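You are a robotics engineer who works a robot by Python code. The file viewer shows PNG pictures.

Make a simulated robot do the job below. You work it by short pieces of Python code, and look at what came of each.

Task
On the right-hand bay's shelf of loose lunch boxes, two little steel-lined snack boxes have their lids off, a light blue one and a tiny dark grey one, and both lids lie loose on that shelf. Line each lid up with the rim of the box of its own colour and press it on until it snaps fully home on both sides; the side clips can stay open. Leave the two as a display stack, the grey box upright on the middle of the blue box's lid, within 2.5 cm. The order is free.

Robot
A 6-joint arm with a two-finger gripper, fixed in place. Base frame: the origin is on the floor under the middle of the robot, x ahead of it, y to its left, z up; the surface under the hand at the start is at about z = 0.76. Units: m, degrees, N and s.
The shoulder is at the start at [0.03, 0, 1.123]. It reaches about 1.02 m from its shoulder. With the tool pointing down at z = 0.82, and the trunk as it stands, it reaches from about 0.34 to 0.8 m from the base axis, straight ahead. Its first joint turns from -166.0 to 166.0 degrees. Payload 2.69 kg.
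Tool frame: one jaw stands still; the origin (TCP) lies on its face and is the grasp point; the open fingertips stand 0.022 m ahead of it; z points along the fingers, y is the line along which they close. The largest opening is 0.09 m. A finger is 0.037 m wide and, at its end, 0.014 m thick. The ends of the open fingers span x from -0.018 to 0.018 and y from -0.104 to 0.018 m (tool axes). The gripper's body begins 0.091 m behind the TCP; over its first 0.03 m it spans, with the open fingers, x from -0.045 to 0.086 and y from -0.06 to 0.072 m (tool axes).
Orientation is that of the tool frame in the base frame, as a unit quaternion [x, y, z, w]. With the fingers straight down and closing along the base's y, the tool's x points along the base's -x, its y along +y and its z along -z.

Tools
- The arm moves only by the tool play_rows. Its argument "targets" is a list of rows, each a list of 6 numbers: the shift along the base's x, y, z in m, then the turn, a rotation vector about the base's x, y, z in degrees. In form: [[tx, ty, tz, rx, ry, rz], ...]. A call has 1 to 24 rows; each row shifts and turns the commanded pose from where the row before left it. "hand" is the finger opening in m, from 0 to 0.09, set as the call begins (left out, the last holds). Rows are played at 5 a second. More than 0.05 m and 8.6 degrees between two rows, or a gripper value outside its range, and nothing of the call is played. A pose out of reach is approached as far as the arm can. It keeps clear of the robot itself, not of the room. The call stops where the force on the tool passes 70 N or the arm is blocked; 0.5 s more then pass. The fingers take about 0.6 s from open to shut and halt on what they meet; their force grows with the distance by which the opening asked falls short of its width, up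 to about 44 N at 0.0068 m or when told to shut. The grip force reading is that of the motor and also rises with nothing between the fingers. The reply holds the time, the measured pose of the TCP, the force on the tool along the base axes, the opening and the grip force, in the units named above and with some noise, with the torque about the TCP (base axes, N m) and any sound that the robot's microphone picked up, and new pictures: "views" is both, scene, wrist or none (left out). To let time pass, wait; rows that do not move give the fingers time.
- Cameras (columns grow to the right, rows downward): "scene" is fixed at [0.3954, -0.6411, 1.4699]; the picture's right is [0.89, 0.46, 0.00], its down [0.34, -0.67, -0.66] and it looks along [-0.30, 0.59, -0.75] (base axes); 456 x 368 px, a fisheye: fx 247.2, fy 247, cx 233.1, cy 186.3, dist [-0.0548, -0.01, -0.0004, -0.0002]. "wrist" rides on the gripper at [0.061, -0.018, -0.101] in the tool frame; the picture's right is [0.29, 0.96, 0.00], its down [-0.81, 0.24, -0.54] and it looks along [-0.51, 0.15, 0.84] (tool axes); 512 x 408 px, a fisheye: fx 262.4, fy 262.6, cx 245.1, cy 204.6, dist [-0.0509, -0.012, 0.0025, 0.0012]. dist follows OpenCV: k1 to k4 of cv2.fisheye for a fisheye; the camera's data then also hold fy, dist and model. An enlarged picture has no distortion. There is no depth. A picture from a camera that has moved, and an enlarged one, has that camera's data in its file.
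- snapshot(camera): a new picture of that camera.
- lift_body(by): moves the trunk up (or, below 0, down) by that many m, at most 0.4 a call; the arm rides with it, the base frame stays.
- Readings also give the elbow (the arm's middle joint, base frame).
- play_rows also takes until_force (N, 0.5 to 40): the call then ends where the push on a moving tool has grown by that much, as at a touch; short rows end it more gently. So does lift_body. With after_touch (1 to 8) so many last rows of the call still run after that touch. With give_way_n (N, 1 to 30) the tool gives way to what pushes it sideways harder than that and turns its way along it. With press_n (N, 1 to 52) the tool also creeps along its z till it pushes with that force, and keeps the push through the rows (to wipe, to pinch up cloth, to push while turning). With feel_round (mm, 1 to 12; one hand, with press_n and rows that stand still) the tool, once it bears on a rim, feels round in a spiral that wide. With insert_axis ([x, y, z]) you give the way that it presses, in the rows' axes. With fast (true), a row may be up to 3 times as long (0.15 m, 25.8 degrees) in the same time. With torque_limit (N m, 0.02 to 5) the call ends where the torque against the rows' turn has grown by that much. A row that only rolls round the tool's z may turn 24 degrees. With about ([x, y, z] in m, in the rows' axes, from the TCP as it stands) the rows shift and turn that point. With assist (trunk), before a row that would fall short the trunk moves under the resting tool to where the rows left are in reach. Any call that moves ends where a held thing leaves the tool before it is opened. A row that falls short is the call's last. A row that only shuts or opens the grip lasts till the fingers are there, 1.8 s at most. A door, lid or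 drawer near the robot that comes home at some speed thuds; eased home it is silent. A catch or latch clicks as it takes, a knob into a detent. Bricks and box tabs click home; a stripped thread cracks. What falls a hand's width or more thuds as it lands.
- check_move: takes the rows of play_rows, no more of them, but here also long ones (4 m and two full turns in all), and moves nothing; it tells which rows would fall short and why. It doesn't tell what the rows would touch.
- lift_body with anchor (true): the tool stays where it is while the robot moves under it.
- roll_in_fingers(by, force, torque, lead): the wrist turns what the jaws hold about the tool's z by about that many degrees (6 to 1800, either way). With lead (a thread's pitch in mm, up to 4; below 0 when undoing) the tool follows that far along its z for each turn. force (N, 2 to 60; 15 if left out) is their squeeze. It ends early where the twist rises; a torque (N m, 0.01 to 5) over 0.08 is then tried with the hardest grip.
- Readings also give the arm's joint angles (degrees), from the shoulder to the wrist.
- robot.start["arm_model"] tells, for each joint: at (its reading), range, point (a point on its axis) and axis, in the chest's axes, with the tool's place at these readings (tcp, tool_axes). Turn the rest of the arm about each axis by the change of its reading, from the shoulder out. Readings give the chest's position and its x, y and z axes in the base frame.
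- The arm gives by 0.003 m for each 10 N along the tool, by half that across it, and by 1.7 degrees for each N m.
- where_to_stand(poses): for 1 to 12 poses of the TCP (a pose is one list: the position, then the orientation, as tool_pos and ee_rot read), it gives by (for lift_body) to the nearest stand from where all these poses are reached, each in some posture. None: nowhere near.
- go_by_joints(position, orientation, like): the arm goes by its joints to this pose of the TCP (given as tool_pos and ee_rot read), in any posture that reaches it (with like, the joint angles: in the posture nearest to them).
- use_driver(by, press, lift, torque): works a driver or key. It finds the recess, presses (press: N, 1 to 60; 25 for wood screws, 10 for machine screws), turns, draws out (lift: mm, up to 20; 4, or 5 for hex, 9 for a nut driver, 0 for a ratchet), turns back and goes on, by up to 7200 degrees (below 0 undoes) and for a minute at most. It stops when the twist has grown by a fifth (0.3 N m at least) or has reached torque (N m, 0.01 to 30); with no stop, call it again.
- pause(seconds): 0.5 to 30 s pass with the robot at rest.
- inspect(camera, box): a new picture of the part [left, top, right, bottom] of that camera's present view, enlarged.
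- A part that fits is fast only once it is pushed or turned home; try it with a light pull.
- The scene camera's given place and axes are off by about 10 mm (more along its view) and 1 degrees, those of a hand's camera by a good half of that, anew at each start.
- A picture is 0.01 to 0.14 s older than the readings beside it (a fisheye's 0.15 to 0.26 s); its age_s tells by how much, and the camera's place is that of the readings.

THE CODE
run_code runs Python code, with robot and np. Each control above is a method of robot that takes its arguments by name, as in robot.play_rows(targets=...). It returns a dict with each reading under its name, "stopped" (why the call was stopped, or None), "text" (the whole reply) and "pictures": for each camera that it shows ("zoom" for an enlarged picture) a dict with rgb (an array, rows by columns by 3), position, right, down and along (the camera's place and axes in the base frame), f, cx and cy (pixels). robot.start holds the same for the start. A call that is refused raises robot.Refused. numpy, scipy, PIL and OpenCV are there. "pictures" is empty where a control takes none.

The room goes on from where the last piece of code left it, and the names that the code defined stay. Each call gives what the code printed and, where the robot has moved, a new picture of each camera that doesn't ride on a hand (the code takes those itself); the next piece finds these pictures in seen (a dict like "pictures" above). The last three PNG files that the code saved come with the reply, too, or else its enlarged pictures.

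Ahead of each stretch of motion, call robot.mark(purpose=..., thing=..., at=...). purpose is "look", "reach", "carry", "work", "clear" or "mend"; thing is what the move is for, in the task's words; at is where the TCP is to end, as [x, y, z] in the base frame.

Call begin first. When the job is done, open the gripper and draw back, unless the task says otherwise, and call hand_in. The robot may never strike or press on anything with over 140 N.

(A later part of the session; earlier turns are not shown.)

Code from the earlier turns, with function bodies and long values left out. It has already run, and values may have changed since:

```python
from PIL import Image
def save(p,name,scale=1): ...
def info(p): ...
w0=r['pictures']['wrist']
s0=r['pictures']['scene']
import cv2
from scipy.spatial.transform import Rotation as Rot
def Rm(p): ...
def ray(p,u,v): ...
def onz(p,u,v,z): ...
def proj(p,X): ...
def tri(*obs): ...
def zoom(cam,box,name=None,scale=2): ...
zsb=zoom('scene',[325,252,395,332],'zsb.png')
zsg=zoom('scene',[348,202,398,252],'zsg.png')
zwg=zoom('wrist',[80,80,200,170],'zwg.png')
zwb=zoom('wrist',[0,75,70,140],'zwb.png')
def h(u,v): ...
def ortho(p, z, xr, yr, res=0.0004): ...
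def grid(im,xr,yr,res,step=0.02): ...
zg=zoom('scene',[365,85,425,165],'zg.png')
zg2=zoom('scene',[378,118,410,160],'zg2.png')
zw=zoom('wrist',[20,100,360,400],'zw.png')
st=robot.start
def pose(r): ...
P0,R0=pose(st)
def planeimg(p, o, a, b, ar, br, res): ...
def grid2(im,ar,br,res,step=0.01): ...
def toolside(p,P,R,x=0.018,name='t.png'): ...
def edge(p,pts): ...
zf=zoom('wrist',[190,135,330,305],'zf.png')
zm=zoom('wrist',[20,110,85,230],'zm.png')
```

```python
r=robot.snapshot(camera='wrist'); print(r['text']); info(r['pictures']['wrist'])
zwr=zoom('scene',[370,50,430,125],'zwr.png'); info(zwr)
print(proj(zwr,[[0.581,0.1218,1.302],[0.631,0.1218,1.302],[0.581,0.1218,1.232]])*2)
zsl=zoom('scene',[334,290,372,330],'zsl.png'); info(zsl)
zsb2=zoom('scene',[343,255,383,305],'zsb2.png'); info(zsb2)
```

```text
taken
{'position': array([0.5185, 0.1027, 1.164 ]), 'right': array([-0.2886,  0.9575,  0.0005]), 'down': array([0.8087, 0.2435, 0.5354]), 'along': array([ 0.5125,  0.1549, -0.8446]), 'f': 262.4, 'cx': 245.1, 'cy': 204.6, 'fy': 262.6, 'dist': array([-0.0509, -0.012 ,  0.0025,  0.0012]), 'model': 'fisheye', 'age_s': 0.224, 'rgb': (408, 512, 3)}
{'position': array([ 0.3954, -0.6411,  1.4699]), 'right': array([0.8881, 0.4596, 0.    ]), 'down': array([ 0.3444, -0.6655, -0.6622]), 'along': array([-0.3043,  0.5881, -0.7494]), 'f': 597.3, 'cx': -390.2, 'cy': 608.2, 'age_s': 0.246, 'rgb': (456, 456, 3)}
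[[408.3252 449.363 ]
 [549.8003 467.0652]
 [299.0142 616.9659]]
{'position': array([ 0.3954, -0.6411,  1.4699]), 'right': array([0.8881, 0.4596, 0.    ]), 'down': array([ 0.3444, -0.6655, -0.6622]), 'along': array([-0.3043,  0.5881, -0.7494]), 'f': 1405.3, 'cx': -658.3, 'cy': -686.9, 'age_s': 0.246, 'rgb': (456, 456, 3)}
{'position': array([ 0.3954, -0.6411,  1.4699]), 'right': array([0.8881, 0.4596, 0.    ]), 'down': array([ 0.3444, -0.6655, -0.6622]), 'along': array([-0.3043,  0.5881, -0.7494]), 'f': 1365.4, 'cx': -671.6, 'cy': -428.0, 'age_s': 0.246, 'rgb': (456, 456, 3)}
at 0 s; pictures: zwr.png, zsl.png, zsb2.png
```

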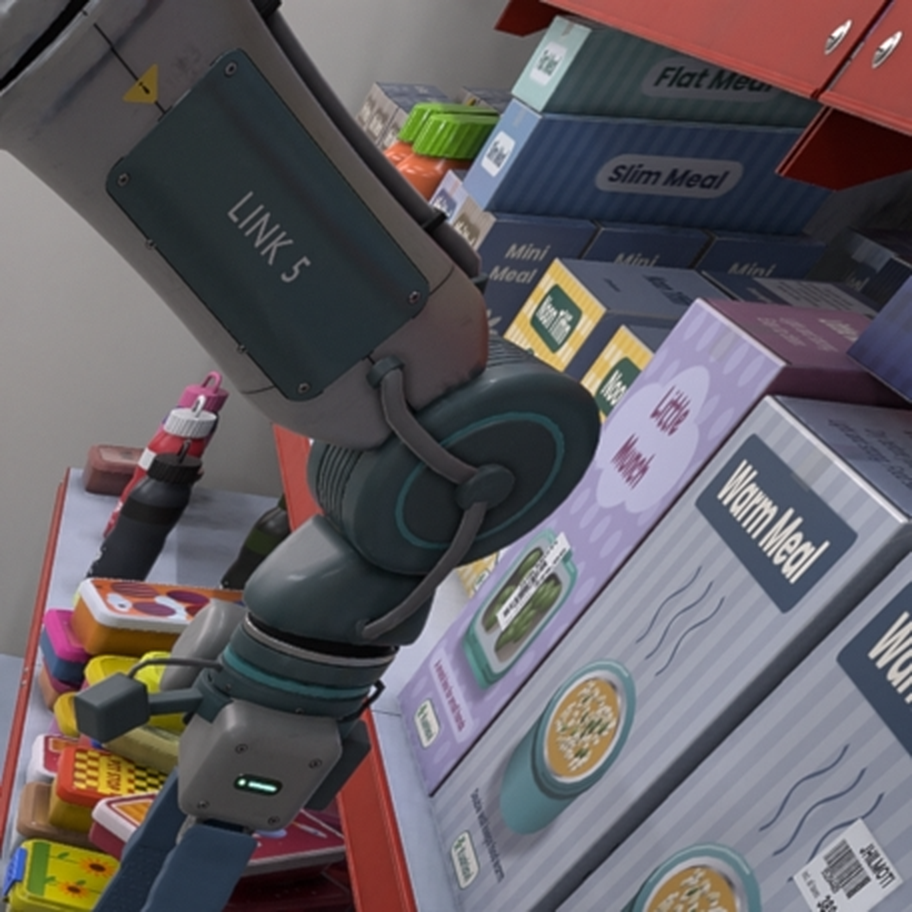

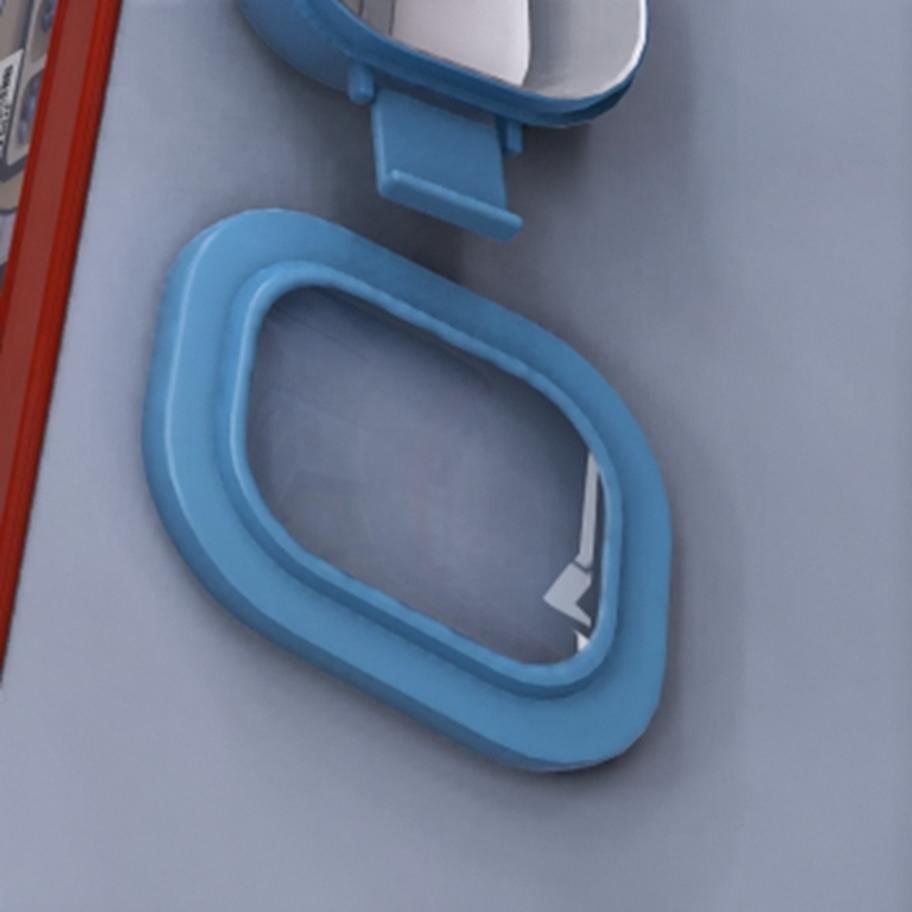

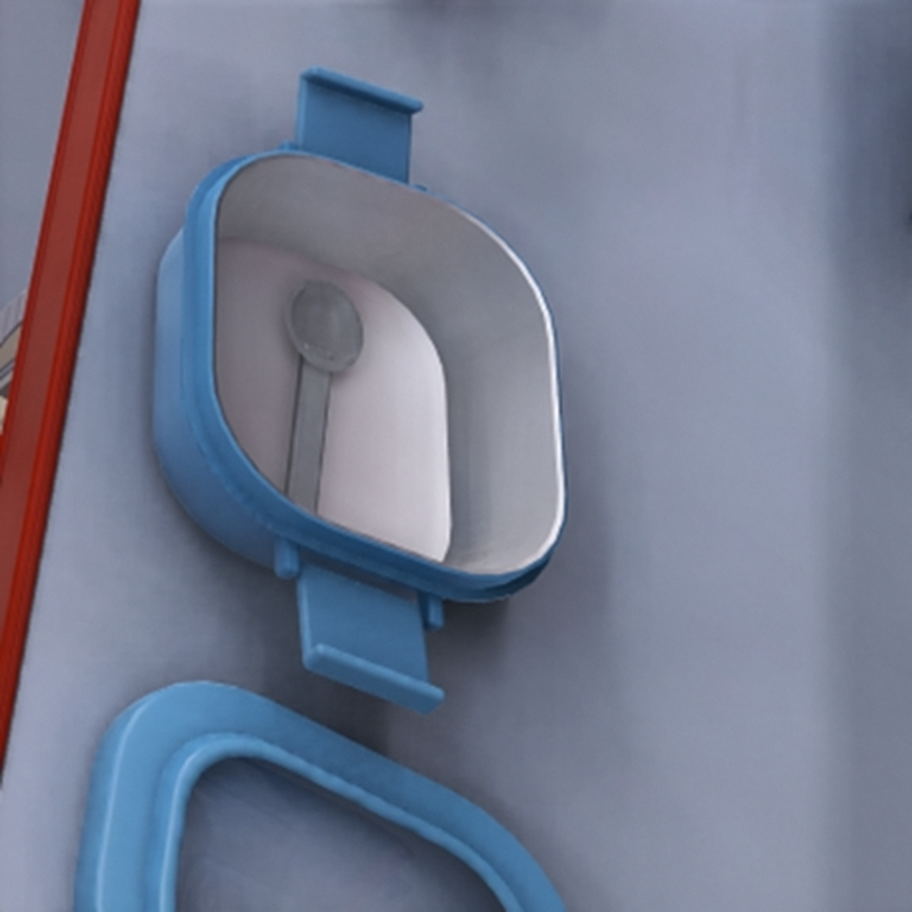

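```python
def onplane(p,u,v,o,n):
    d=ray(p,u,v); c=np.array(p['position'],float); return c+d*((o-c)@n)/(d@n)
def intool(p,u,v,P,R,axis,val):
    M=R.as_matrix(); return R.inv().apply(onplane(p,u,v,P+M[:,axis]*val,M[:,axis])-P)
print('scene fixed tip',intool(zg2,*h(97,524),P0,R0,1,0), 'pad base',intool(zg2,*h(283,243),P0,R0,1,0))
for nm,q in dict(l=(115,700),l2=(135,735),m=(230,752),r=(335,765),r2=(362,735),top_l=(420,190),top_r=(608,228)).items():
    print(nm,[intool(zg2,*h(*q),P0,R0,1,y) for y in ((-0.104,-0.097) if 'top' not in nm else (-0.055,))])
Pw=w0['position']-R0.apply([0.061,-0.018,-0.101])
for q in [(462,110),(500,610),(335,965),(560,130)]:
    print(q,intool(zf,*h(*q),Pw,R0,1,0),intool(zf,*h(*q),Pw,R0,0,0.018))
for q in [(655,542),(748,945),(705,328),(735,268),(762,318),(812,605),(798,685),(650,190),(560,178),(330,207)]:
    print(q,[intool(zm,*h(*q),Pw,R0,0,x) for x in (0.018,0.014,-0.014,-0.018)])
```

```text
scene fixed tip [0.0062 0.     0.0219] pad base [ 0.0056  0.     -0.0451]
l [array([ 0.0115, -0.104 , -0.0028]), array([ 0.0096, -0.097 ,  0.0015])]
l2 [array([ 0.0051, -0.104 ,  0.0032]), array([ 0.0031, -0.097 ,  0.0076])]
m [array([-0.0102, -0.104 ,  0.0015]), array([-0.0123, -0.097 ,  0.0059])]
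r [array([-0.0262, -0.104 , -0.0015]), array([-0.0285, -0.097 ,  0.0028])]
r2 [array([-0.0268, -0.104 , -0.0088]), array([-0.0291, -0.097 , -0.0046])]
top_l [array([ 0.0044, -0.055 , -0.0857])]
top_r [array([-0.0245, -0.055 , -0.0862])]
(462, 110) [0.0158 0.     0.0273] [ 0.018  -0.0009  0.021 ]
(500, 610) [ 0.016   0.     -0.0442] [ 0.018  -0.0008 -0.0467]
(335, 965) [-0.017   0.     -0.0419] [ 0.018  -0.0081 -0.0684]
(560, 130) [ 0.0318  0.     -0.0167] [0.018  0.0085 0.0231]
(655, 542) [array([ 0.018 , -0.0735, -0.036 ]), array([ 0.014 , -0.0786, -0.0299]), array([-0.014 , -0.1147,  0.0125]), array([-0.018 , -0.1199,  0.0185])]
(748, 945) [array([ 0.018 , -0.0526, -0.0603]), array([ 0.014 , -0.0558, -0.0565]), array([-0.014 , -0.0784, -0.03  ]), array([-0.018 , -0.0816, -0.0262])]
(705, 328) [array([ 0.018 , -0.0887, -0.0113]), array([ 0.014 , -0.0952, -0.003 ]), array([-0.014 , -0.1412,  0.0554]), array([-0.018 , -0.1478,  0.0638])]
(735, 268) [array([ 0.018 , -0.094 , -0.0011]), array([ 0.014 , -0.1011,  0.0082]), array([-0.014 , -0.1506,  0.0732]), array([-0.018 , -0.1577,  0.0825])]
(762, 318) [array([ 0.018 , -0.0879, -0.0077]), array([ 0.014 , -0.0944,  0.001 ]), array([-0.014 , -0.1399,  0.0618]), array([-0.018 , -0.1464,  0.0704])]
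(812, 605) [array([ 0.018 , -0.0651, -0.038 ]), array([ 0.014 , -0.0695, -0.0321]), array([-0.014 , -0.1001,  0.0089]), array([-0.018 , -0.1045,  0.0147])]
(798, 685) [array([ 0.018 , -0.0614, -0.0445]), array([ 0.014 , -0.0655, -0.0392]), array([-0.014 , -0.0937, -0.0024]), array([-0.018 , -0.0978,  0.0029])]
(650, 190) [array([ 0.018 , -0.1061,  0.0083]), array([ 0.014 , -0.1143,  0.0185]), array([-0.014 , -0.1717,  0.0897]), array([-0.018 , -0.1799,  0.0998])]
(560, 178) [array([ 0.018 , -0.11  ,  0.0059]), array([ 0.014 , -0.1186,  0.0158]), array([-0.014 , -0.1785,  0.0854]), array([-0.018 , -0.187 ,  0.0953])]
(330, 207) [array([ 0.018 , -0.1113, -0.0087]), array([ 0.014 , -0.12  , -0.0001]), array([-0.014 , -0.1807,  0.06  ]), array([-0.018 , -0.1894,  0.0686])]
at 0 s; pictures: none, as the robot has not moved
```

```python
Rdown=Rot.from_quat([0,1,0,0])
def G(yaw): return Rot.from_euler('z',yaw,degrees=True)*Rdown
def ori(yaw,a=0,b=0): return G(yaw)*Rot.from_euler('y',-b,degrees=True)*Rot.from_euler('x',-a,degrees=True)
cmd={'P':P0.copy(),'R':R0}; last={'r':st}
def rows_to(wps,vs=0.035,va=7.5):
    rows=[];P=cmd['P'];R=cmd['R']
    for P1,R1 in wps:
        P1=np.array(P1,float); R1=R if R1 is None else R1
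        d=P1-P; w=(R1*R.inv()).as_rotvec(degrees=True)
        n=int(max(1,np.ceil(np.linalg.norm(d)/vs),np.ceil(np.linalg.norm(w)/va)))
        rows+= [[float(x) for x in np.r_[d,w]/n]]*n; P=P1;R=R1
    return rows,P,R
def show(r):
    print({k:r[k] for k in ('stopped','clock','tool_pos','contact_force','wrist_torque','width','gripper_force','joint angles') if k in r})
    for l in r['text'].split('\n'):
        if not l.startswith(('clock','tool_pos','ee_rot','contact_force','wrist_torque','width','gripper_force','joint angles','elbow','trunk travel','chest ')): print('  |',l)
    P,R=pose(r); print('  err mm',(P-cmd['P'])*1000,'deg',(R*cmd['R'].inv()).as_rotvec(degrees=True),'wrist',P+R.apply([0,0,-0.238]))
def go(wps,vs=0.035,va=7.5,still=0,**kw):
    rows,P,R=rows_to(wps,vs,va); rows=rows+[[0.]*6]*still
    r=robot.play_rows(targets=rows,**kw); cmd['P']=P;cmd['R']=R; last['r']=r; show(r); return r
views={}
def zoomat(cam,base,X,half,name=None,scale=2):
    X=np.array(X,float); pts=[X+[a*half[0],b*half[1],0] for a in(-1,1) for b in(-1,1)]
    uv=proj(base,pts); H,W=np.shape(base['rgb'])[:2]
    box=[max(0,uv[:,0].min()),max(0,uv[:,1].min()),min(W,uv[:,0].max()),min(H,uv[:,1].max())]
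    return zoom(cam,box,name,scale)
def wsnap(name=None):
    p=robot.snapshot(camera='wrist')['pictures']['wrist']
    if name: save(p,name,2)
    P,R=pose(last['r']); print('cam in tool',R.inv().apply(p['position']-P),R.inv().apply(p['along']))
    return p
pre=np.array([0.604,0.015,0.85]); Rg=ori(90,7,3)
print(robot.check_move(targets=rows_to([(pre,Rg),([0.606,0.015,0.785],Rg)])[0])['text'])
robot.mark(purpose='reach',thing='dark grey lid',at=[0.607,0.015,0.785])
mid=P0+(pre-P0)*0.55; Rmid=Rot.from_rotvec((Rg*R0.inv()).as_rotvec()*0.55)*R0
r1=go([(mid,Rmid)])
w1=wsnap('w1.png')
z1l=zoomat('wrist',w1,[0.653,0.015,0.77],(0.045,0.04),'z1l.png')
z1b=zoomat('wrist',w1,[0.652,-0.074,0.79],(0.035,0.07),'z1b.png')
```

```text
every row is in reach
{'stopped': None, 'clock': 2.9, 'tool_pos': [0.5924, 0.0634, 0.9464], 'contact_force': [0.7, 0.3, 0.2], 'wrist_torque': [0.0, -0.01, -0.02], 'width': 0.0902, 'gripper_force': 0.1, 'joint angles': [-5.0, 37.6, 0.0, 96.7, 4.7, 48.6, -47.7]}
  | joints allow a turn about the tool's z of: [220.0, -120.0]
  err mm [-1.745  0.34   0.145] deg [0.1613 0.0589 0.0396] wrist [0.6065 0.05   1.1836]
cam in tool [ 0.0617 -0.0182 -0.1016] [-0.5165  0.1536  0.8424]
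at 3 s; pictures: scene, w1.png, z1l.png, z1b.png
```

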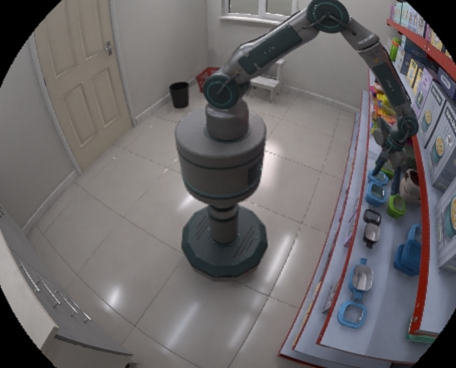

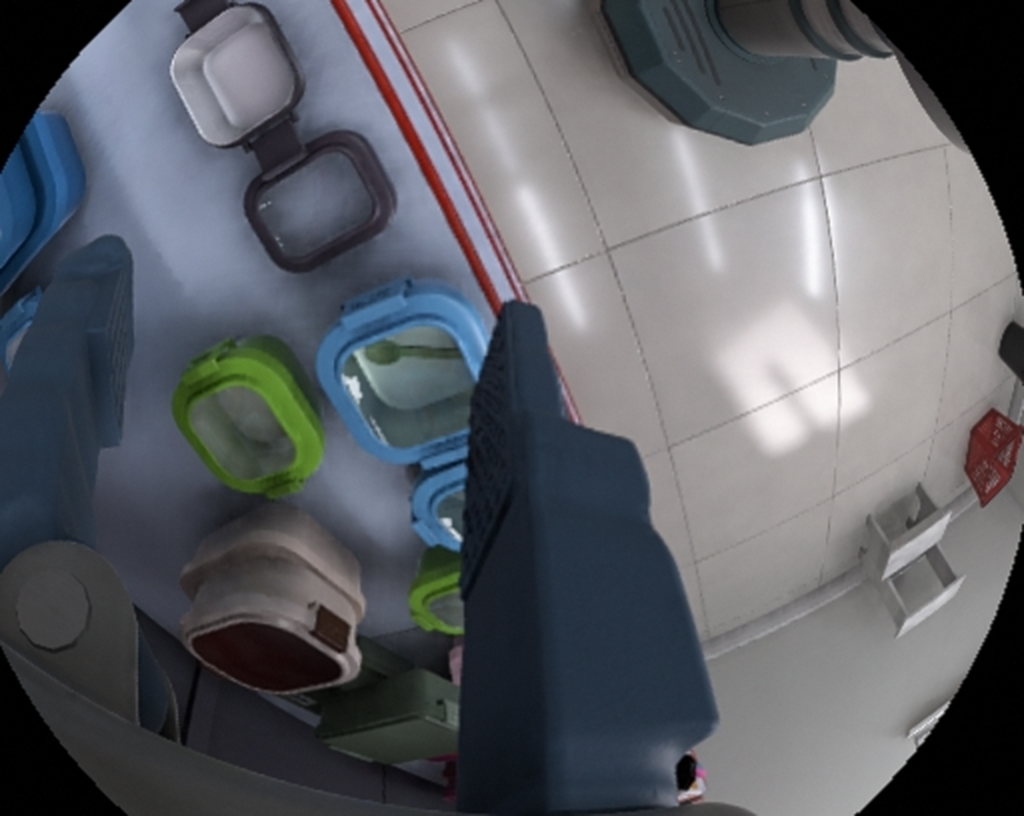

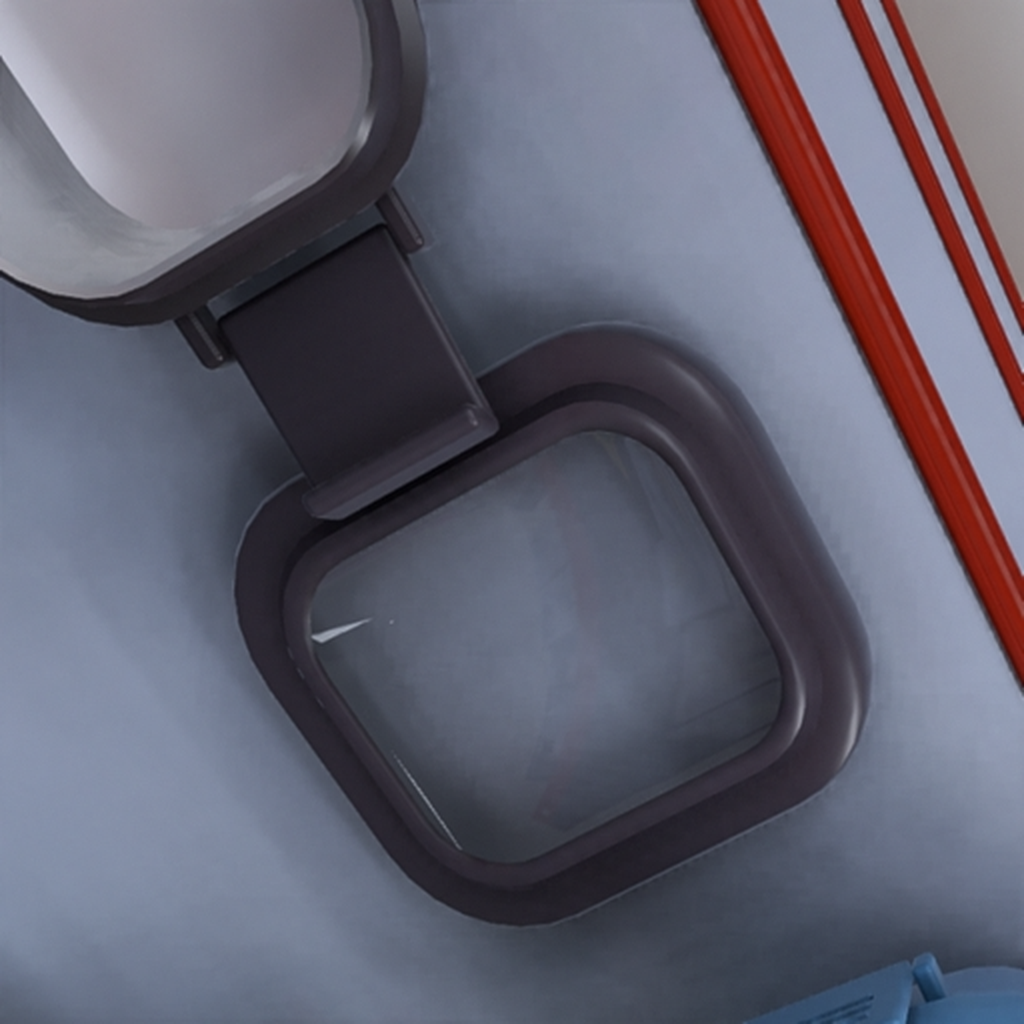

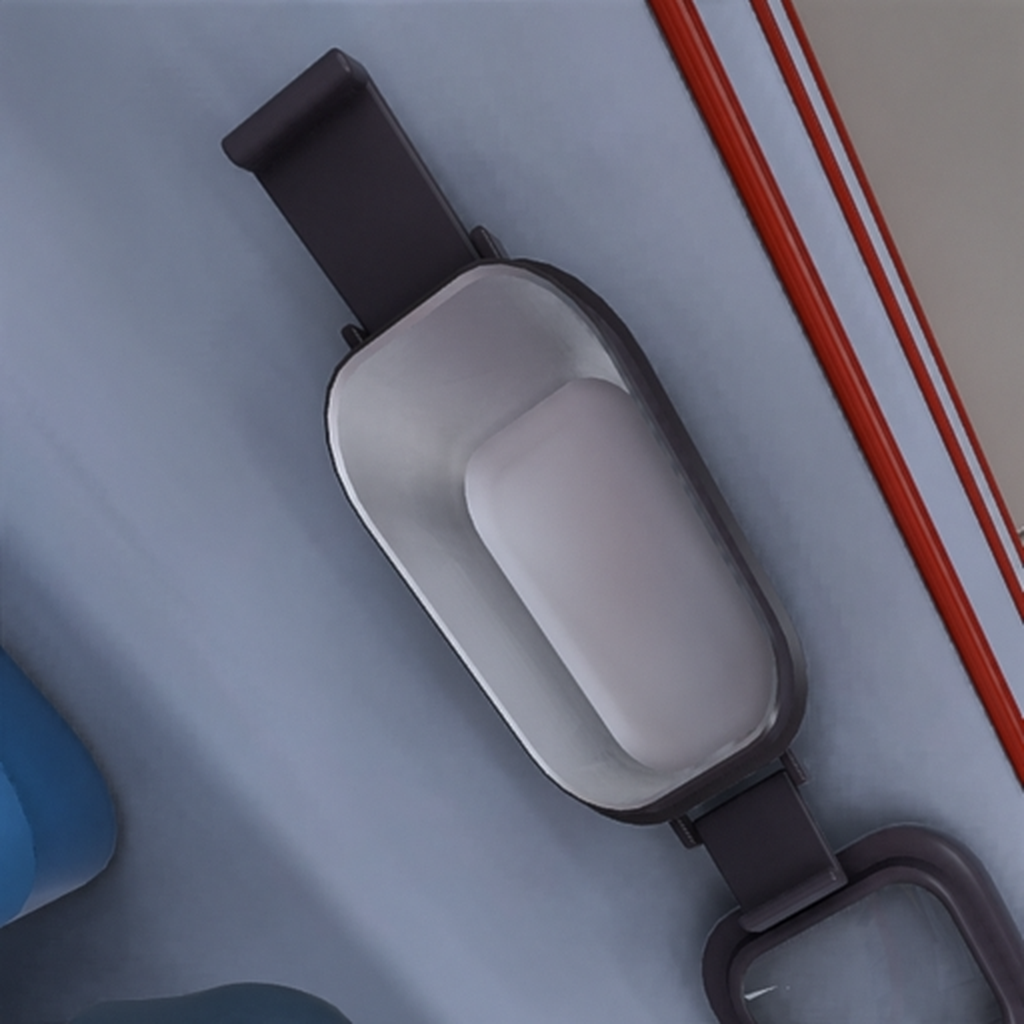

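```python
z1f=zoom('wrist',[200,20,460,260]); z1c=zoom('wrist',[80,130,250,250]); zs1=zoom('scene',[360,120,420,200])
r2=go([(pre,Rg)])
w2=wsnap('w2.png')
z2l=zoomat('wrist',w2,[0.653,0.005,0.77],(0.05,0.05),'z2l.png')
zs2=zoom('scene',[350,165,415,240],'zs2.png')
```

```text
{'stopped': None, 'clock': 4.8, 'tool_pos': [0.6029, 0.0161, 0.8511], 'contact_force': [-0.3, -0.6, -0.6], 'wrist_torque': [-0.02, -0.01, -0.02], 'width': 0.0902, 'gripper_force': 0.0, 'joint angles': [-0.2, 49.4, 0.0, 91.7, 4.6, 46.1, -93.1]}
  | joints allow a turn about the tool's z of: [260.0, -80.0]
  err mm [-1.1  1.1  1.1] deg [ 0.3108  0.3873 -0.2736] wrist [0.6334 0.0023 1.0867]
cam in tool [ 0.0617 -0.0178 -0.1016] [-0.5129  0.1519  0.8449]
at 5 s; pictures: scene, w2.png, z2l.png, zs2.png
```

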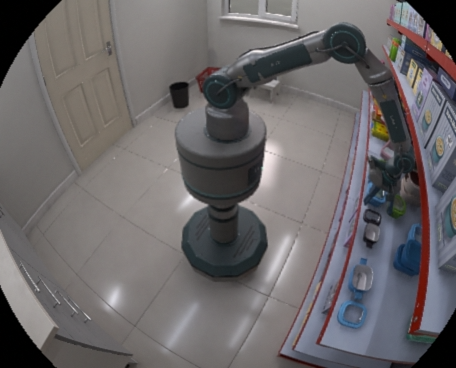

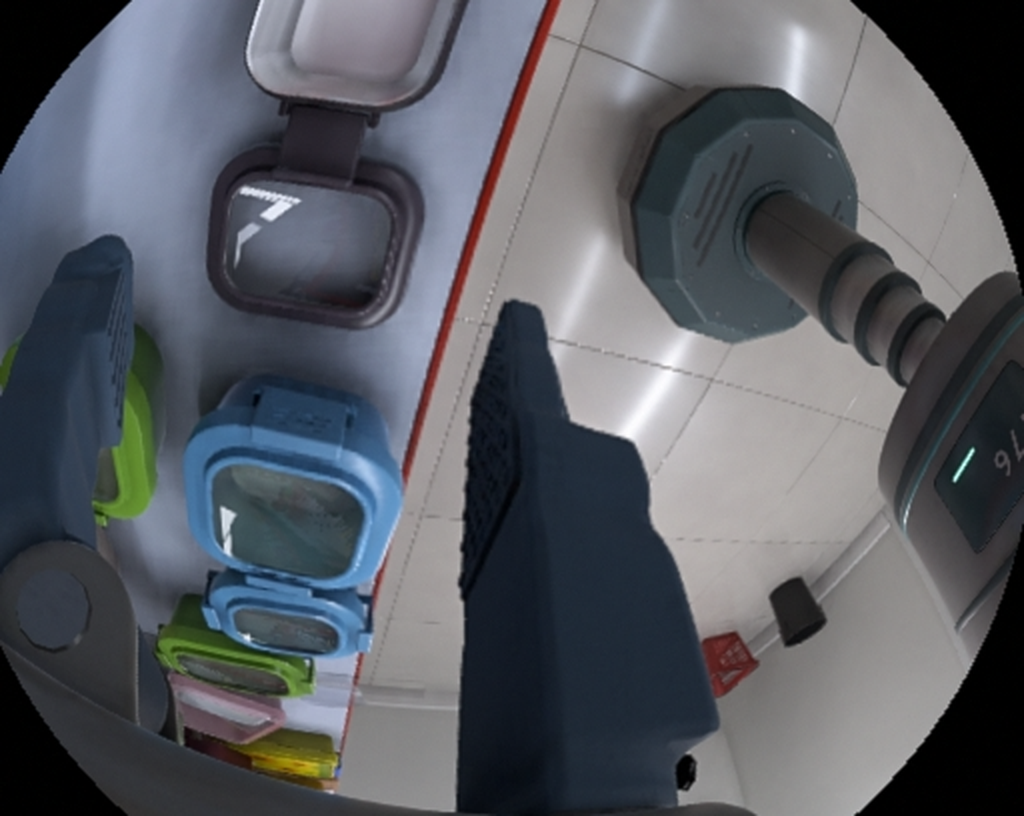

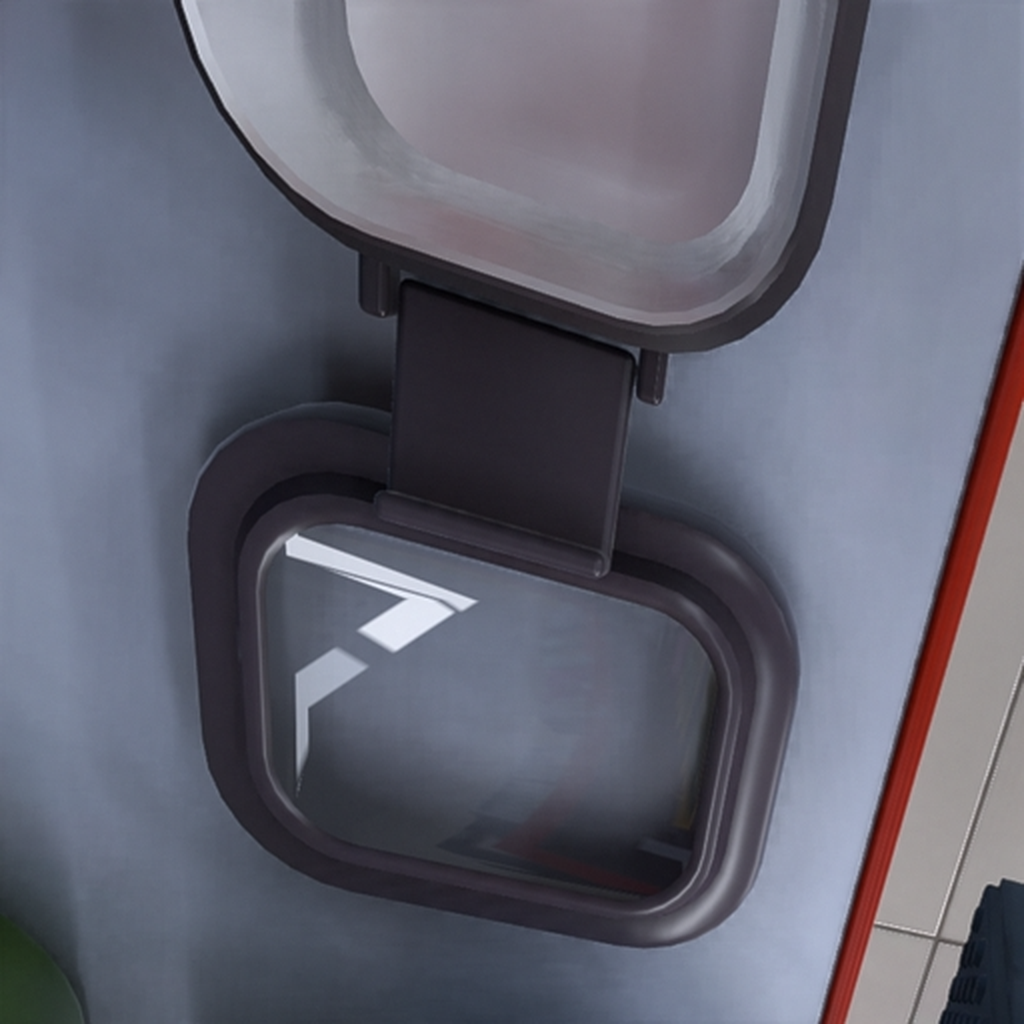

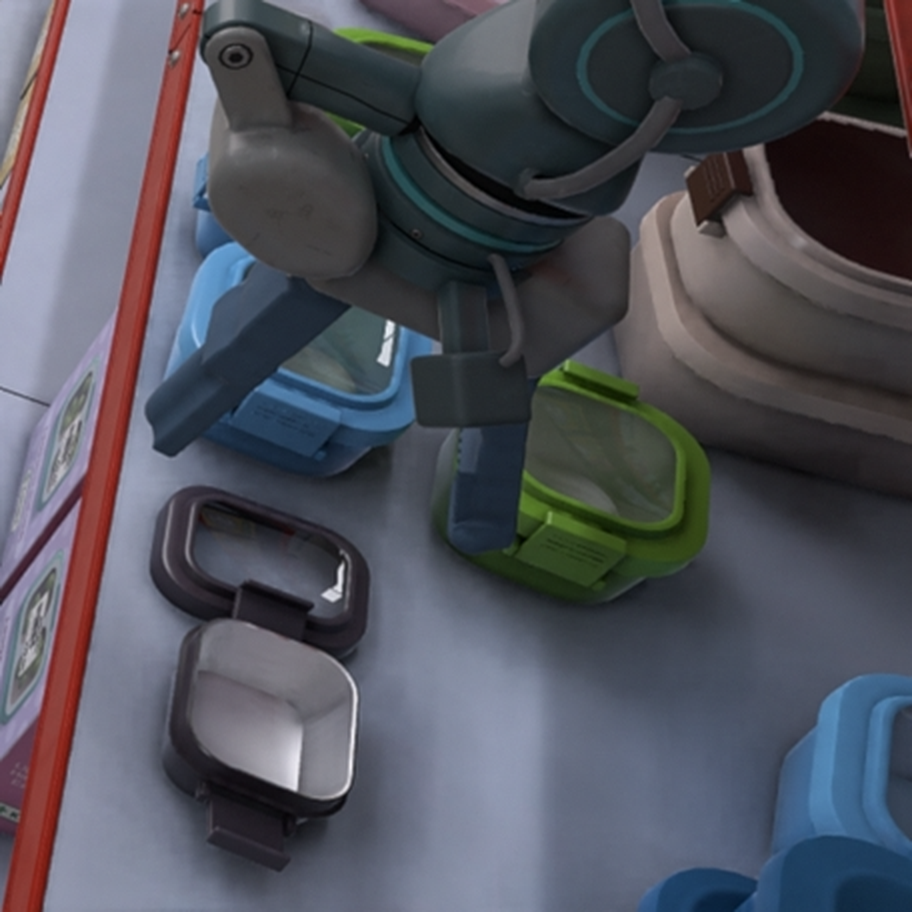

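```python
z2f=zoom('wrist',[220,0,450,290]); z2t=zoom('wrist',[215,135,295,230],'z2t.png')
ims=[]
xr=(-0.8,0.7);yr=(-0.8,1.6)
for p in (s0,w0,w1,w2): ims.append(grid(ortho(p,0,xr,yr,0.003),xr,yr,0.003,0.2))
Image.fromarray(np.vstack([np.hstack(ims[:2]),np.hstack(ims[2:])])).save('o.png')
```

```text
at 5 s; pictures: z2t.png, o.png
```

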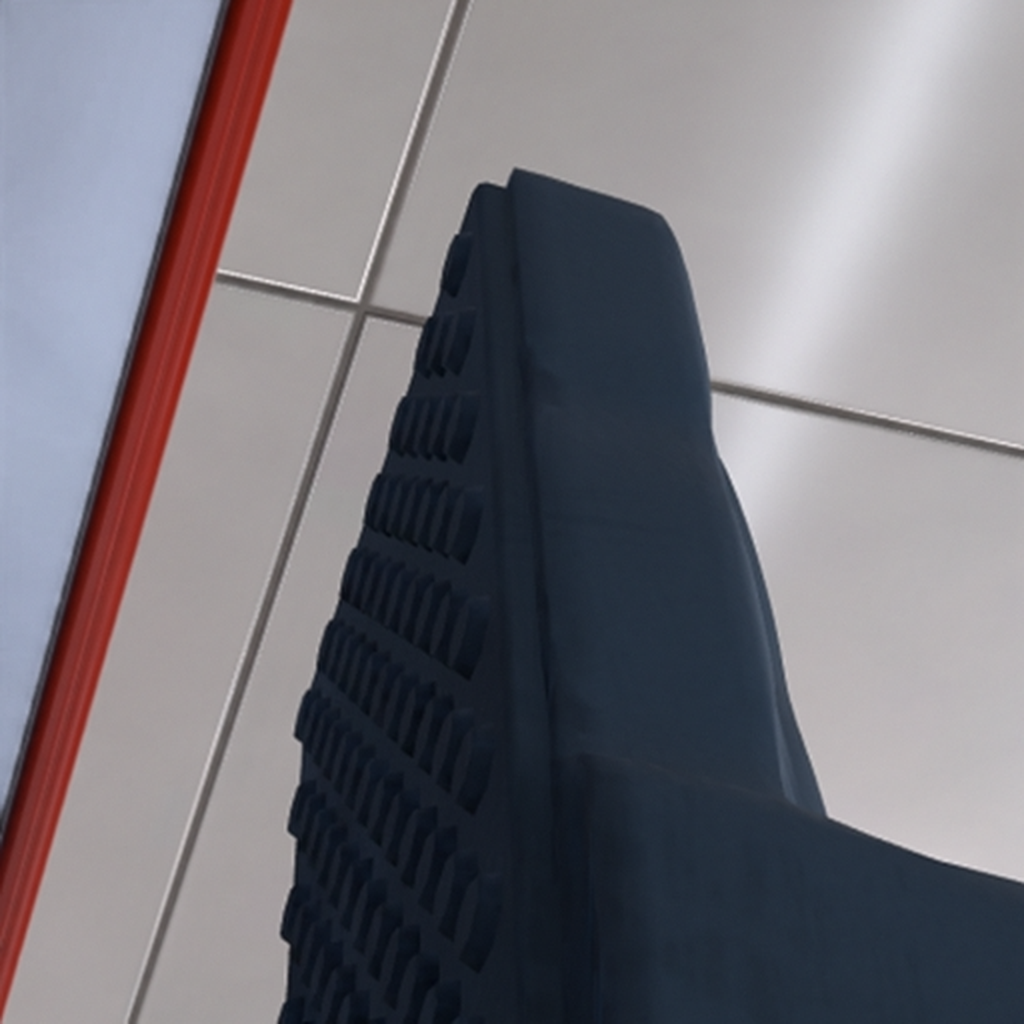

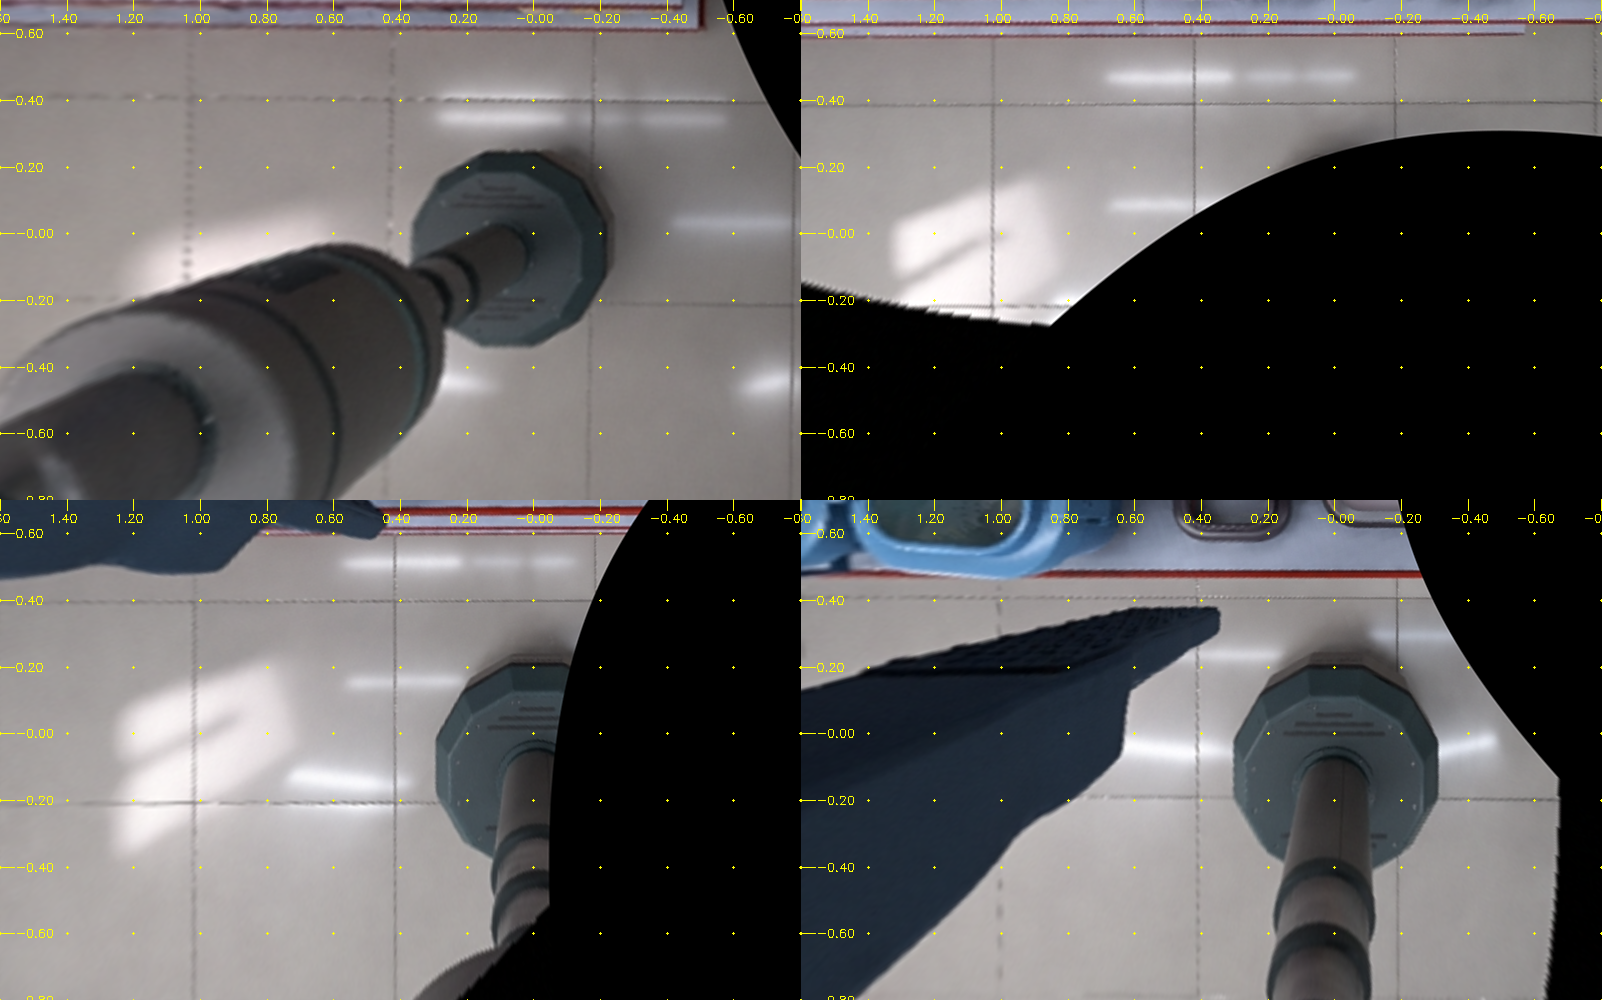

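```python
from scipy.optimize import least_squares
from scipy.ndimage import map_coordinates, gaussian_filter1d, gaussian_filter
def gray(p): return np.asarray(p['rgb']).astype(float).mean(2)
def floorpts(p):
    g=gray(p); H,W=g.shape; out=[]; t=np.arange(-0.04,0.0401,0.001); rgb=np.asarray(p['rgb']).astype(float)
    for ax,ks,base,rng in ((0,(0,-1,-2),0.40,np.arange(-1.3,1.5,0.1)),(1,(-2,-1,0,1),0.415,np.arange(-1.0,0.56,0.1))):
        for k in ks:
            for s in rng:
                T,S=np.meshgrid(t,s+np.linspace(-0.04,0.04,21)); X=np.zeros((T.size,3)); X[:,ax]=base+0.6*k+T.ravel(); X[:,1-ax]=S.ravel()
                if ((X-p['position'])@p['along']).min()<0.05: continue
                uv=proj(p,X)
                if uv.min()<1 or uv[:,0].max()>W-2 or uv[:,1].max()>H-2: continue
                v=map_coordinates(g,[uv[:,1],uv[:,0]],order=1).reshape(T.shape)
                c=rgb[int(uv[:,1].mean()),int(uv[:,0].mean())]
                if v.min()<60 or v.max()>200 or c[0]<c[2]-4 or c[0]>c[2]+30 or v[:,[0,-1]].std()>7: continue
                pr=v.mean(0); d=gaussian_filter1d(pr,12,mode='nearest')-gaussian_filter1d(pr,2,mode='nearest'); i=np.argmax(d)
                if d[i]<3 or i<10 or i>70: continue
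                o=0.5*(d[i-1]-d[i+1])/(d[i-1]-2*d[i]+d[i+1]); x=np.zeros(3); x[ax]=base+0.6*k+t[i]+o*0.001; x[1-ax]=s
                out.append((ax,k,*proj(p,x)[0]))
    return np.array(out)
def camrays(p,uv):
    uv=np.atleast_2d(np.array(uv,float)); fx=p['f']; fy=p.get('fy',fx)
    if p.get('model')=='fisheye':
        K=np.array([[fx,0,p['cx']],[0,fy,p['cy']],[0,0,1.]]); xy=cv2.fisheye.undistortPoints(uv.reshape(-1,1,2).copy(),K,np.array(p['dist'],float))[:,0]
    else: xy=(uv-[p['cx'],p['cy']])/[fx,fy]
    d=np.c_[xy,np.ones(len(xy))]; return d/np.linalg.norm(d,axis=1)[:,None]
def H2(l): return (np.array(l,float)+.5)/2-.5
def Ro(p): 
    U,_,V=np.linalg.svd(Rm(p)); return U@V
def sdrr(xy,q):
    cx,cy,z,yaw,a,b,r=q[:7]; c,s=np.cos(yaw),np.sin(yaw); d=xy-[cx,cy]
    u=np.abs(np.c_[c*d[:,0]+s*d[:,1],-s*d[:,0]+c*d[:,1]])-[a-r,b-r]
    return np.linalg.norm(np.maximum(u,0),axis=1)+np.minimum(u.max(1),0)-r
def rrpts(q,n=120):
    cx,cy,z,yaw,a,b,r=q[:7]; P=[]
    for i,(sx,sy) in enumerate([(1,1),(-1,1),(-1,-1),(1,-1)]):
        for t in np.linspace(0,np.pi/2,30)+i*np.pi/2: P.append([sx*(a-r)+r*np.cos(t),sy*(b-r)+r*np.sin(t)])
    P=np.array(P+[P[0]]); L=np.r_[0,np.cumsum(np.linalg.norm(np.diff(P,axis=0),axis=1))]; s=np.linspace(0,L[-1],n,endpoint=False)
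    P=np.c_[np.interp(s,L,P[:,0]),np.interp(s,L,P[:,1])]; c,s=np.cos(yaw),np.sin(yaw)
    return np.c_[cx+c*P[:,0]-s*P[:,1],cy+s*P[:,0]+c*P[:,1],np.full(n,z)]
D=np.pi/180
par={'W':np.zeros(6),'S':np.zeros(6),'floor':np.array([0.4,0.415,0,0.6]),'edge':np.array([0.592,0.757,0.]),
 'gbox':np.array([0.652,-0.074,0.795,0,0.029,0.036,0.014]),'gwin':np.array([0.653,0.015,0.772,0,0.029,0.022,0.01]),'pad':np.array([0.0172,-0.043])}
pri={'W':(np.zeros(6),np.array([.004]*3+[.5*D]*3)),'S':(np.zeros(6),np.array([.01,.01,.015]+[1*D]*3)),'pad':(np.array([0.0172,-0.043]),np.array([0.001,0.01])),'floor':(np.array([0.4,0.415,0,0.6]),np.array([1,1,1,0.005]))}
obs=[]
def addview(v):
    if v!='s' and 'v'+v not in par: par['v'+v]=np.zeros(6); pri['v'+v]=(np.zeros(6),np.array([.0006]*3+[.12*D]*3))
def campose(v,c,R,q=None):
    q=par if q is None else q
    e=q['S'] if v=='s' else q['W']+q.get('v'+v,0)
    return c+R@e[:3],R@cv2.Rodrigues(np.array(e[3:],float))[0]
def fix(p,v):
    c,R=campose(v,np.array(p['position']),Ro(p)); q=dict(p); q.update(position=c,right=R[:,0],down=R[:,1],along=R[:,2]); return q
def add(kind,v,p,uv,name=None,sig=0.0015,extra=None):
    addview(v); obs.append(dict(kind=kind,v=v,c=np.array(p['position']),R=Ro(p),d=camrays(p,uv),name=name,sig=sig,extra=extra))
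def resid(o,q):
    c,R=campose(o['v'],o['c'],o['R'],q); d=o['d']@R.T; k=o['kind']
    if k=='floor':
        t=-c[2]/d[:,2]; X=c+d*t[:,None]; x0,y0,a,s=q['floor']; ax,kk=o['extra']
        e=np.where(ax==0,X[:,0]+a*X[:,1]-x0-s*kk,X[:,1]-a*X[:,0]-y0-s*kk); return e/t*np.abs(d[:,2])**.5/o['sig']
    if k=='rr':
        m=q[o['name']]; t=(m[2]-c[2])/d[:,2]; X=c+d*t[:,None]; return sdrr(X[:,:2],m)/o['sig']
    if k=='line':
        x,z,a=q[o['name']]; n=np.cross(d,[a,1,0]); n/=np.linalg.norm(n,axis=1)[:,None]; return n@(np.array([x,0,z])-c)/o['sig']
    if k=='pt':
        X=np.atleast_2d(o['extra'](q)); return np.cross(X-c,d).ravel()/o['sig']
def solve(free=None,use=None,verbose=True):
    free=list(par) if free is None else free; use=obs if use is None else use
    idx=np.cumsum([0]+[len(par[k]) for k in free])
    def un(x):
        q=dict(par); q.update({k:x[idx[i]:idx[i+1]] for i,k in enumerate(free)}); return q
    def f(x):
        q=un(x); r=np.concatenate([resid(o,q) for o in use]); r=np.sign(r)*np.sqrt(4*np.log1p(r*r/4))
        return np.concatenate([r]+[(q[k]-pri[k][0])/pri[k][1] for k in free if k in pri])
    s=least_squares(f,np.concatenate([par[k] for k in free]),x_scale=0.001,max_nfev=100); par.update(un(s.x))
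    sd=np.sqrt(np.diag(np.linalg.pinv(s.jac.T@s.jac)))
    if verbose:
        for i,k in enumerate(free): print(k,par[k],'sd',np.round(sd[idx[i]:idx[i+1]]*1000,1))
        print([(o['kind'],o['v'],o['name'],round(float(np.median(np.abs(resid(o,par)))),2)) for o in use])
def addfloor(v,p,sig=0.002):
    f=floorpts(p)
    if len(f): add('floor',v,p,f[:,2:],sig=sig,extra=(f[:,0],f[:,1]))
    print(v,len(f))
for v,p in (('s',s0),('0',w0),('0',zwb),('1',w1),('1',z1f),('2',w2),('2',z2f)): addfloor(v,p)
add('rr','0',zwg,H2([(251,430),(256,410),(270,394),(295,386),(320,388),(400,409),(500,436),(535,455),(560,490),(568,525),(566,600),(563,645),(545,672),(515,679),(480,673),(400,651),(325,630),(285,603),(260,560),(253,500)]),'gbox',0.0006)
add('rr','1',z1b,H2([(330,420),(335,380),(355,355),(420,307),(470,270),(500,264),(540,277),(590,322),(640,410),(700,510),(760,610),(778,670),(776,715),(755,748),(700,778),(640,807),(610,810),(570,793),(535,755),(440,620),(360,505),(337,460)]),'gbox',0.0006)
add('rr','2',z2l,H2([(182,0),(215,85),(260,160),(330,218),(400,247),(500,281),(600,316),(660,327),(720,318),(770,282),(803,215),(815,120),(828,10)]),'gbox',0.0004)
add('rr','s',zsg,H2([(335,370),(305,385),(296,420),(288,500),(295,535),(320,562),(380,588),(440,610),(480,613),(502,592),(509,540),(514,470),(502,440),(470,415),(400,389)]),'gbox',0.0007)
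add('rr','1',z1l,H2([(312,625),(318,590),(340,565),(450,504),(560,442),(600,430),(645,445),(685,490),(730,570),(775,655),(782,700),(768,735),(740,755),(640,805),(540,857),(505,864),(465,850),(430,820),(380,750),(325,670)]),'gwin',0.0005)
add('rr','2',z2l,H2([(262,610),(272,560),(295,533),(335,524),(500,565),(640,603),(690,630),(715,675),(718,710),(705,790),(692,870),(670,895),(640,900),(500,872),(370,846),(315,825),(280,785),(268,720)]),'gwin',0.0005)
add('rr','0',zwg,H2([(733,540),(742,512),(770,500),(830,513),(880,529),(905,555),(912,590),(900,660),(890,725),(870,745),(845,744),(790,730),(745,716),(725,690),(722,665),(728,600)]),'gwin',0.0007)
add('rr','s',zsg,H2([(290,265),(299,220),(315,208),(400,233),(470,258),(497,285),(500,330),(492,360),(470,368),(340,322),(300,300)]),'gwin',0.001)
for v,p,l in (('0',zwg,[(0,117),(1024,437)]),('1',z1l,[(694,0),(1024,690)]),('1',z1b,[(646,0),(1024,795)]),('2',z2l,[(1024,265),(822,1024)]),('2',z2t,[(222,0),(0,815)]),('s',zsg,[(220,10),(58,912)]),('s',zsb,[(220,5),(82,782)])): add('line',v,p,H2(l),'edge',0.0005)
# tool pose as implied by each picture's camera data
camT=np.array([0.0614,-0.018,-0.1013]); U,_,V=np.linalg.svd(sum(pose(r)[1].as_matrix().T@Ro(p) for r,p in ((st,w0),(r1,w1),(r2,w2)))); camR=U@V
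def toolof(p):
    R=Ro(p)@camR.T; return np.array(p['position'])-R@camT,Rot.from_matrix(R)
def toolpt(p,v,q,X):
    # tool-frame point -> base, incl. that view's own pose noise
    c,R=np.array(p['position']),Ro(p); e=q['v'+v]; Xc=(np.atleast_2d(X)-camT)@camR
    return c+R@e[:3]+Xc@(R@cv2.Rodrigues(np.array(e[3:],float))[0]).T
add('pt','0',zf,H2([(460,110),(498,610),(333,965)]),'pad',0.0006,lambda q:toolpt(w0,'0',q,[[q['pad'][0],0.0004,0.0215],[q['pad'][0],0.0004,q['pad'][1]],[-q['pad'][0],0.0004,q['pad'][1]]]))
add('pt','s',zg2,H2([(100,524),(283,243)]),'pad',0.0012,lambda q:toolpt(w0,'0',q,[[q['pad'][0],0.0004,0.0215],[q['pad'][0],0.0004,q['pad'][1]]]))
add('pt','s',zs2,H2([(175,457)]),'pad',0.0008,lambda q:toolpt(w2,'2',q,[[q['pad'][0],0.0004,0.0215]]))
solve()
```

```text
s 45
0 24
0 14
1 37
1 41
2 41
2 54
W [ 0.001   0.0013  0.0026 -0.0059 -0.0013 -0.004 ] sd [0.5 0.6 1.3 1.5 3.4 4.4]
S [-0.0007 -0.0019  0.0096 -0.009  -0.0029 -0.0175] sd [3.8 3.  3.4 1.9 3.9 4.2]
floor [0.4037 0.4194 0.0054 0.6006] sd [1.1 3.5 5.4 0.9]
edge [ 0.6028  0.7594 -0.0055] sd [0.6 1.4 5.5]
gbox [ 0.6597 -0.0704  0.7928  0.0092  0.0282  0.0356  0.0159] sd [0.9 0.9 1.1 9.2 0.2 0.2 0.5]
gwin [0.6592 0.0192 0.7754 0.0108 0.029  0.0219 0.0112] sd [0.6 0.7 1.  9.3 0.2 0.2 0.5]
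pad [ 0.0158 -0.0442] sd [0.5 1.2]
v0 [ 0.0001  0.0005  0.0003 -0.0022 -0.0013  0.0007] sd [0.5 0.5 0.5 1.4 1.4 1.3]
v1 [ 0.0005 -0.0004  0.      0.0023 -0.0013 -0.0004] sd [0.4 0.4 0.4 1.4 1.3 1.3]
v2 [ 0.     -0.0001 -0.0002 -0.0004  0.0029 -0.0009] sd [0.5 0.5 0.5 1.4 1.4 1.3]
[('floor', 's', None, 0.33), ('floor', '0', None, 0.11), ('floor', '0', None, 0.24), ('floor', '1', None, 0.24), ('floor', '1', None, 0.18), ('floor', '2', None, 0.32), ('floor', '2', None, 0.15), ('rr', '0', 'gbox', 0.35), ('rr', '1', 'gbox', 0.28), ('rr', '2', 'gbox', 0.32), ('rr', 's', 'gbox', 0.54), ('rr', '1', 'gwin', 0.16), ('rr', '2', 'gwin', 0.27), ('rr', '0', 'gwin', 0.19), ('rr', 's', 'gwin', 0.14), ('line', '0', 'edge', 0.07), ('line', '1', 'edge', 0.18), ('line', '1', 'edge', 0.41), ('line', '2', 'edge', 0.69), ('line', '2', 'edge', 0.43), ('line', 's', 'edge', 0.15), ('line', 's', 'edge', 0.51), ('pt', '0', 'pad', 0.42), ('pt', 's', 'pad', 0.47), ('pt', 's', 'pad', 0.3)]
at 5 s; pictures: none, as the robot has not moved
```

```python
xr=(0.59,0.72);yr=(-0.05,0.07);res=0.0002
ims=[grid(ortho(fix(p,v),0.769,xr,yr,res),xr,yr,res,0.01) for p,v in ((z1l,'1'),(z2l,'2'),(zwg,'0'),(zsg,'s'))]
Image.fromarray(np.vstack([np.hstack(ims[:2]),np.hstack(ims[2:])])).save('o.png')
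Pt,Rt=toolof(w0); sv=par['v0'].copy(); par['v0']=sv*0; zmf=fix(zm,'0'); zff=fix(zf,'0'); w0f=fix(w0,'0'); par['v0']=sv
for q in [(655,542),(748,945),(705,328),(735,268),(762,318),(812,605),(798,685),(650,190)]:
    print(q,[intool(zmf,*h(*q),Pt,Rt,0,x) for x in (0.017,0.0135,-0.0135)])
print('pivot',[intool(w0f,*h(54,608),Pt,Rt,0,x) for x in (0.018,0.021,0.024)])
print('fixed',[intool(zff,*h(*q),Pt,Rt,0,0.0185) for q in ((475,102),(555,122))])
Pt2,Rt2=toolof(w2); zs2f=fix(zs2,'s')
for q in [(175,457),(155,447),(449,535),(470,553),(514,545),(457,470),(460,430)]: print(q,intool(zs2f,*h(*q),Pt2,Rt2,0,0.016))
```

```text
(655, 542) [array([ 0.017 , -0.0703, -0.037 ]), array([ 0.0135, -0.0747, -0.0318]), array([-0.0135, -0.1092,  0.0083])]
(748, 945) [array([ 0.017 , -0.0501, -0.0604]), array([ 0.0135, -0.0529, -0.0571]), array([-0.0135, -0.0745, -0.032 ])]
(705, 328) [array([ 0.017 , -0.0848, -0.0135]), array([ 0.0135, -0.0905, -0.0063]), array([-0.0135, -0.1342,  0.0487])]
(735, 268) [array([ 0.017 , -0.0899, -0.0038]), array([ 0.0135, -0.096 ,  0.0042]), array([-0.0135, -0.1429,  0.0654])]
(762, 318) [array([ 0.017, -0.084, -0.01 ]), array([ 0.0135, -0.0896, -0.0026]), array([-0.0135, -0.1329,  0.0547])]
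(812, 605) [array([ 0.017 , -0.0622, -0.0389]), array([ 0.0135, -0.0659, -0.0339]), array([-0.0135, -0.0952,  0.005 ])]
(798, 685) [array([ 0.017 , -0.0586, -0.0451]), array([ 0.0135, -0.0621, -0.0406]), array([-0.0135, -0.0892, -0.0057])]
(650, 190) [array([ 0.017 , -0.1014,  0.0051]), array([ 0.0135, -0.1084,  0.0138]), array([-0.0135, -0.1628,  0.0806])]
pivot [array([ 0.018 , -0.045 , -0.0845]), array([ 0.021 , -0.0429, -0.0856]), array([ 0.024 , -0.0408, -0.0867])]
fixed [array([0.0185, 0.0006, 0.0165]), array([0.0185, 0.0079, 0.0173])]
(175, 457) [0.016  0.0006 0.0208]
(155, 447) [0.016  0.0089 0.0204]
(449, 535) [ 0.016  -0.0895 -0.0031]
(470, 553) [ 0.016  -0.1001  0.001 ]
(514, 545) [ 0.016  -0.1067 -0.0125]
(457, 470) [ 0.016  -0.0701 -0.0354]
(460, 430) [ 0.016  -0.0583 -0.054 ]
at 5 s; pictures: o.png
```

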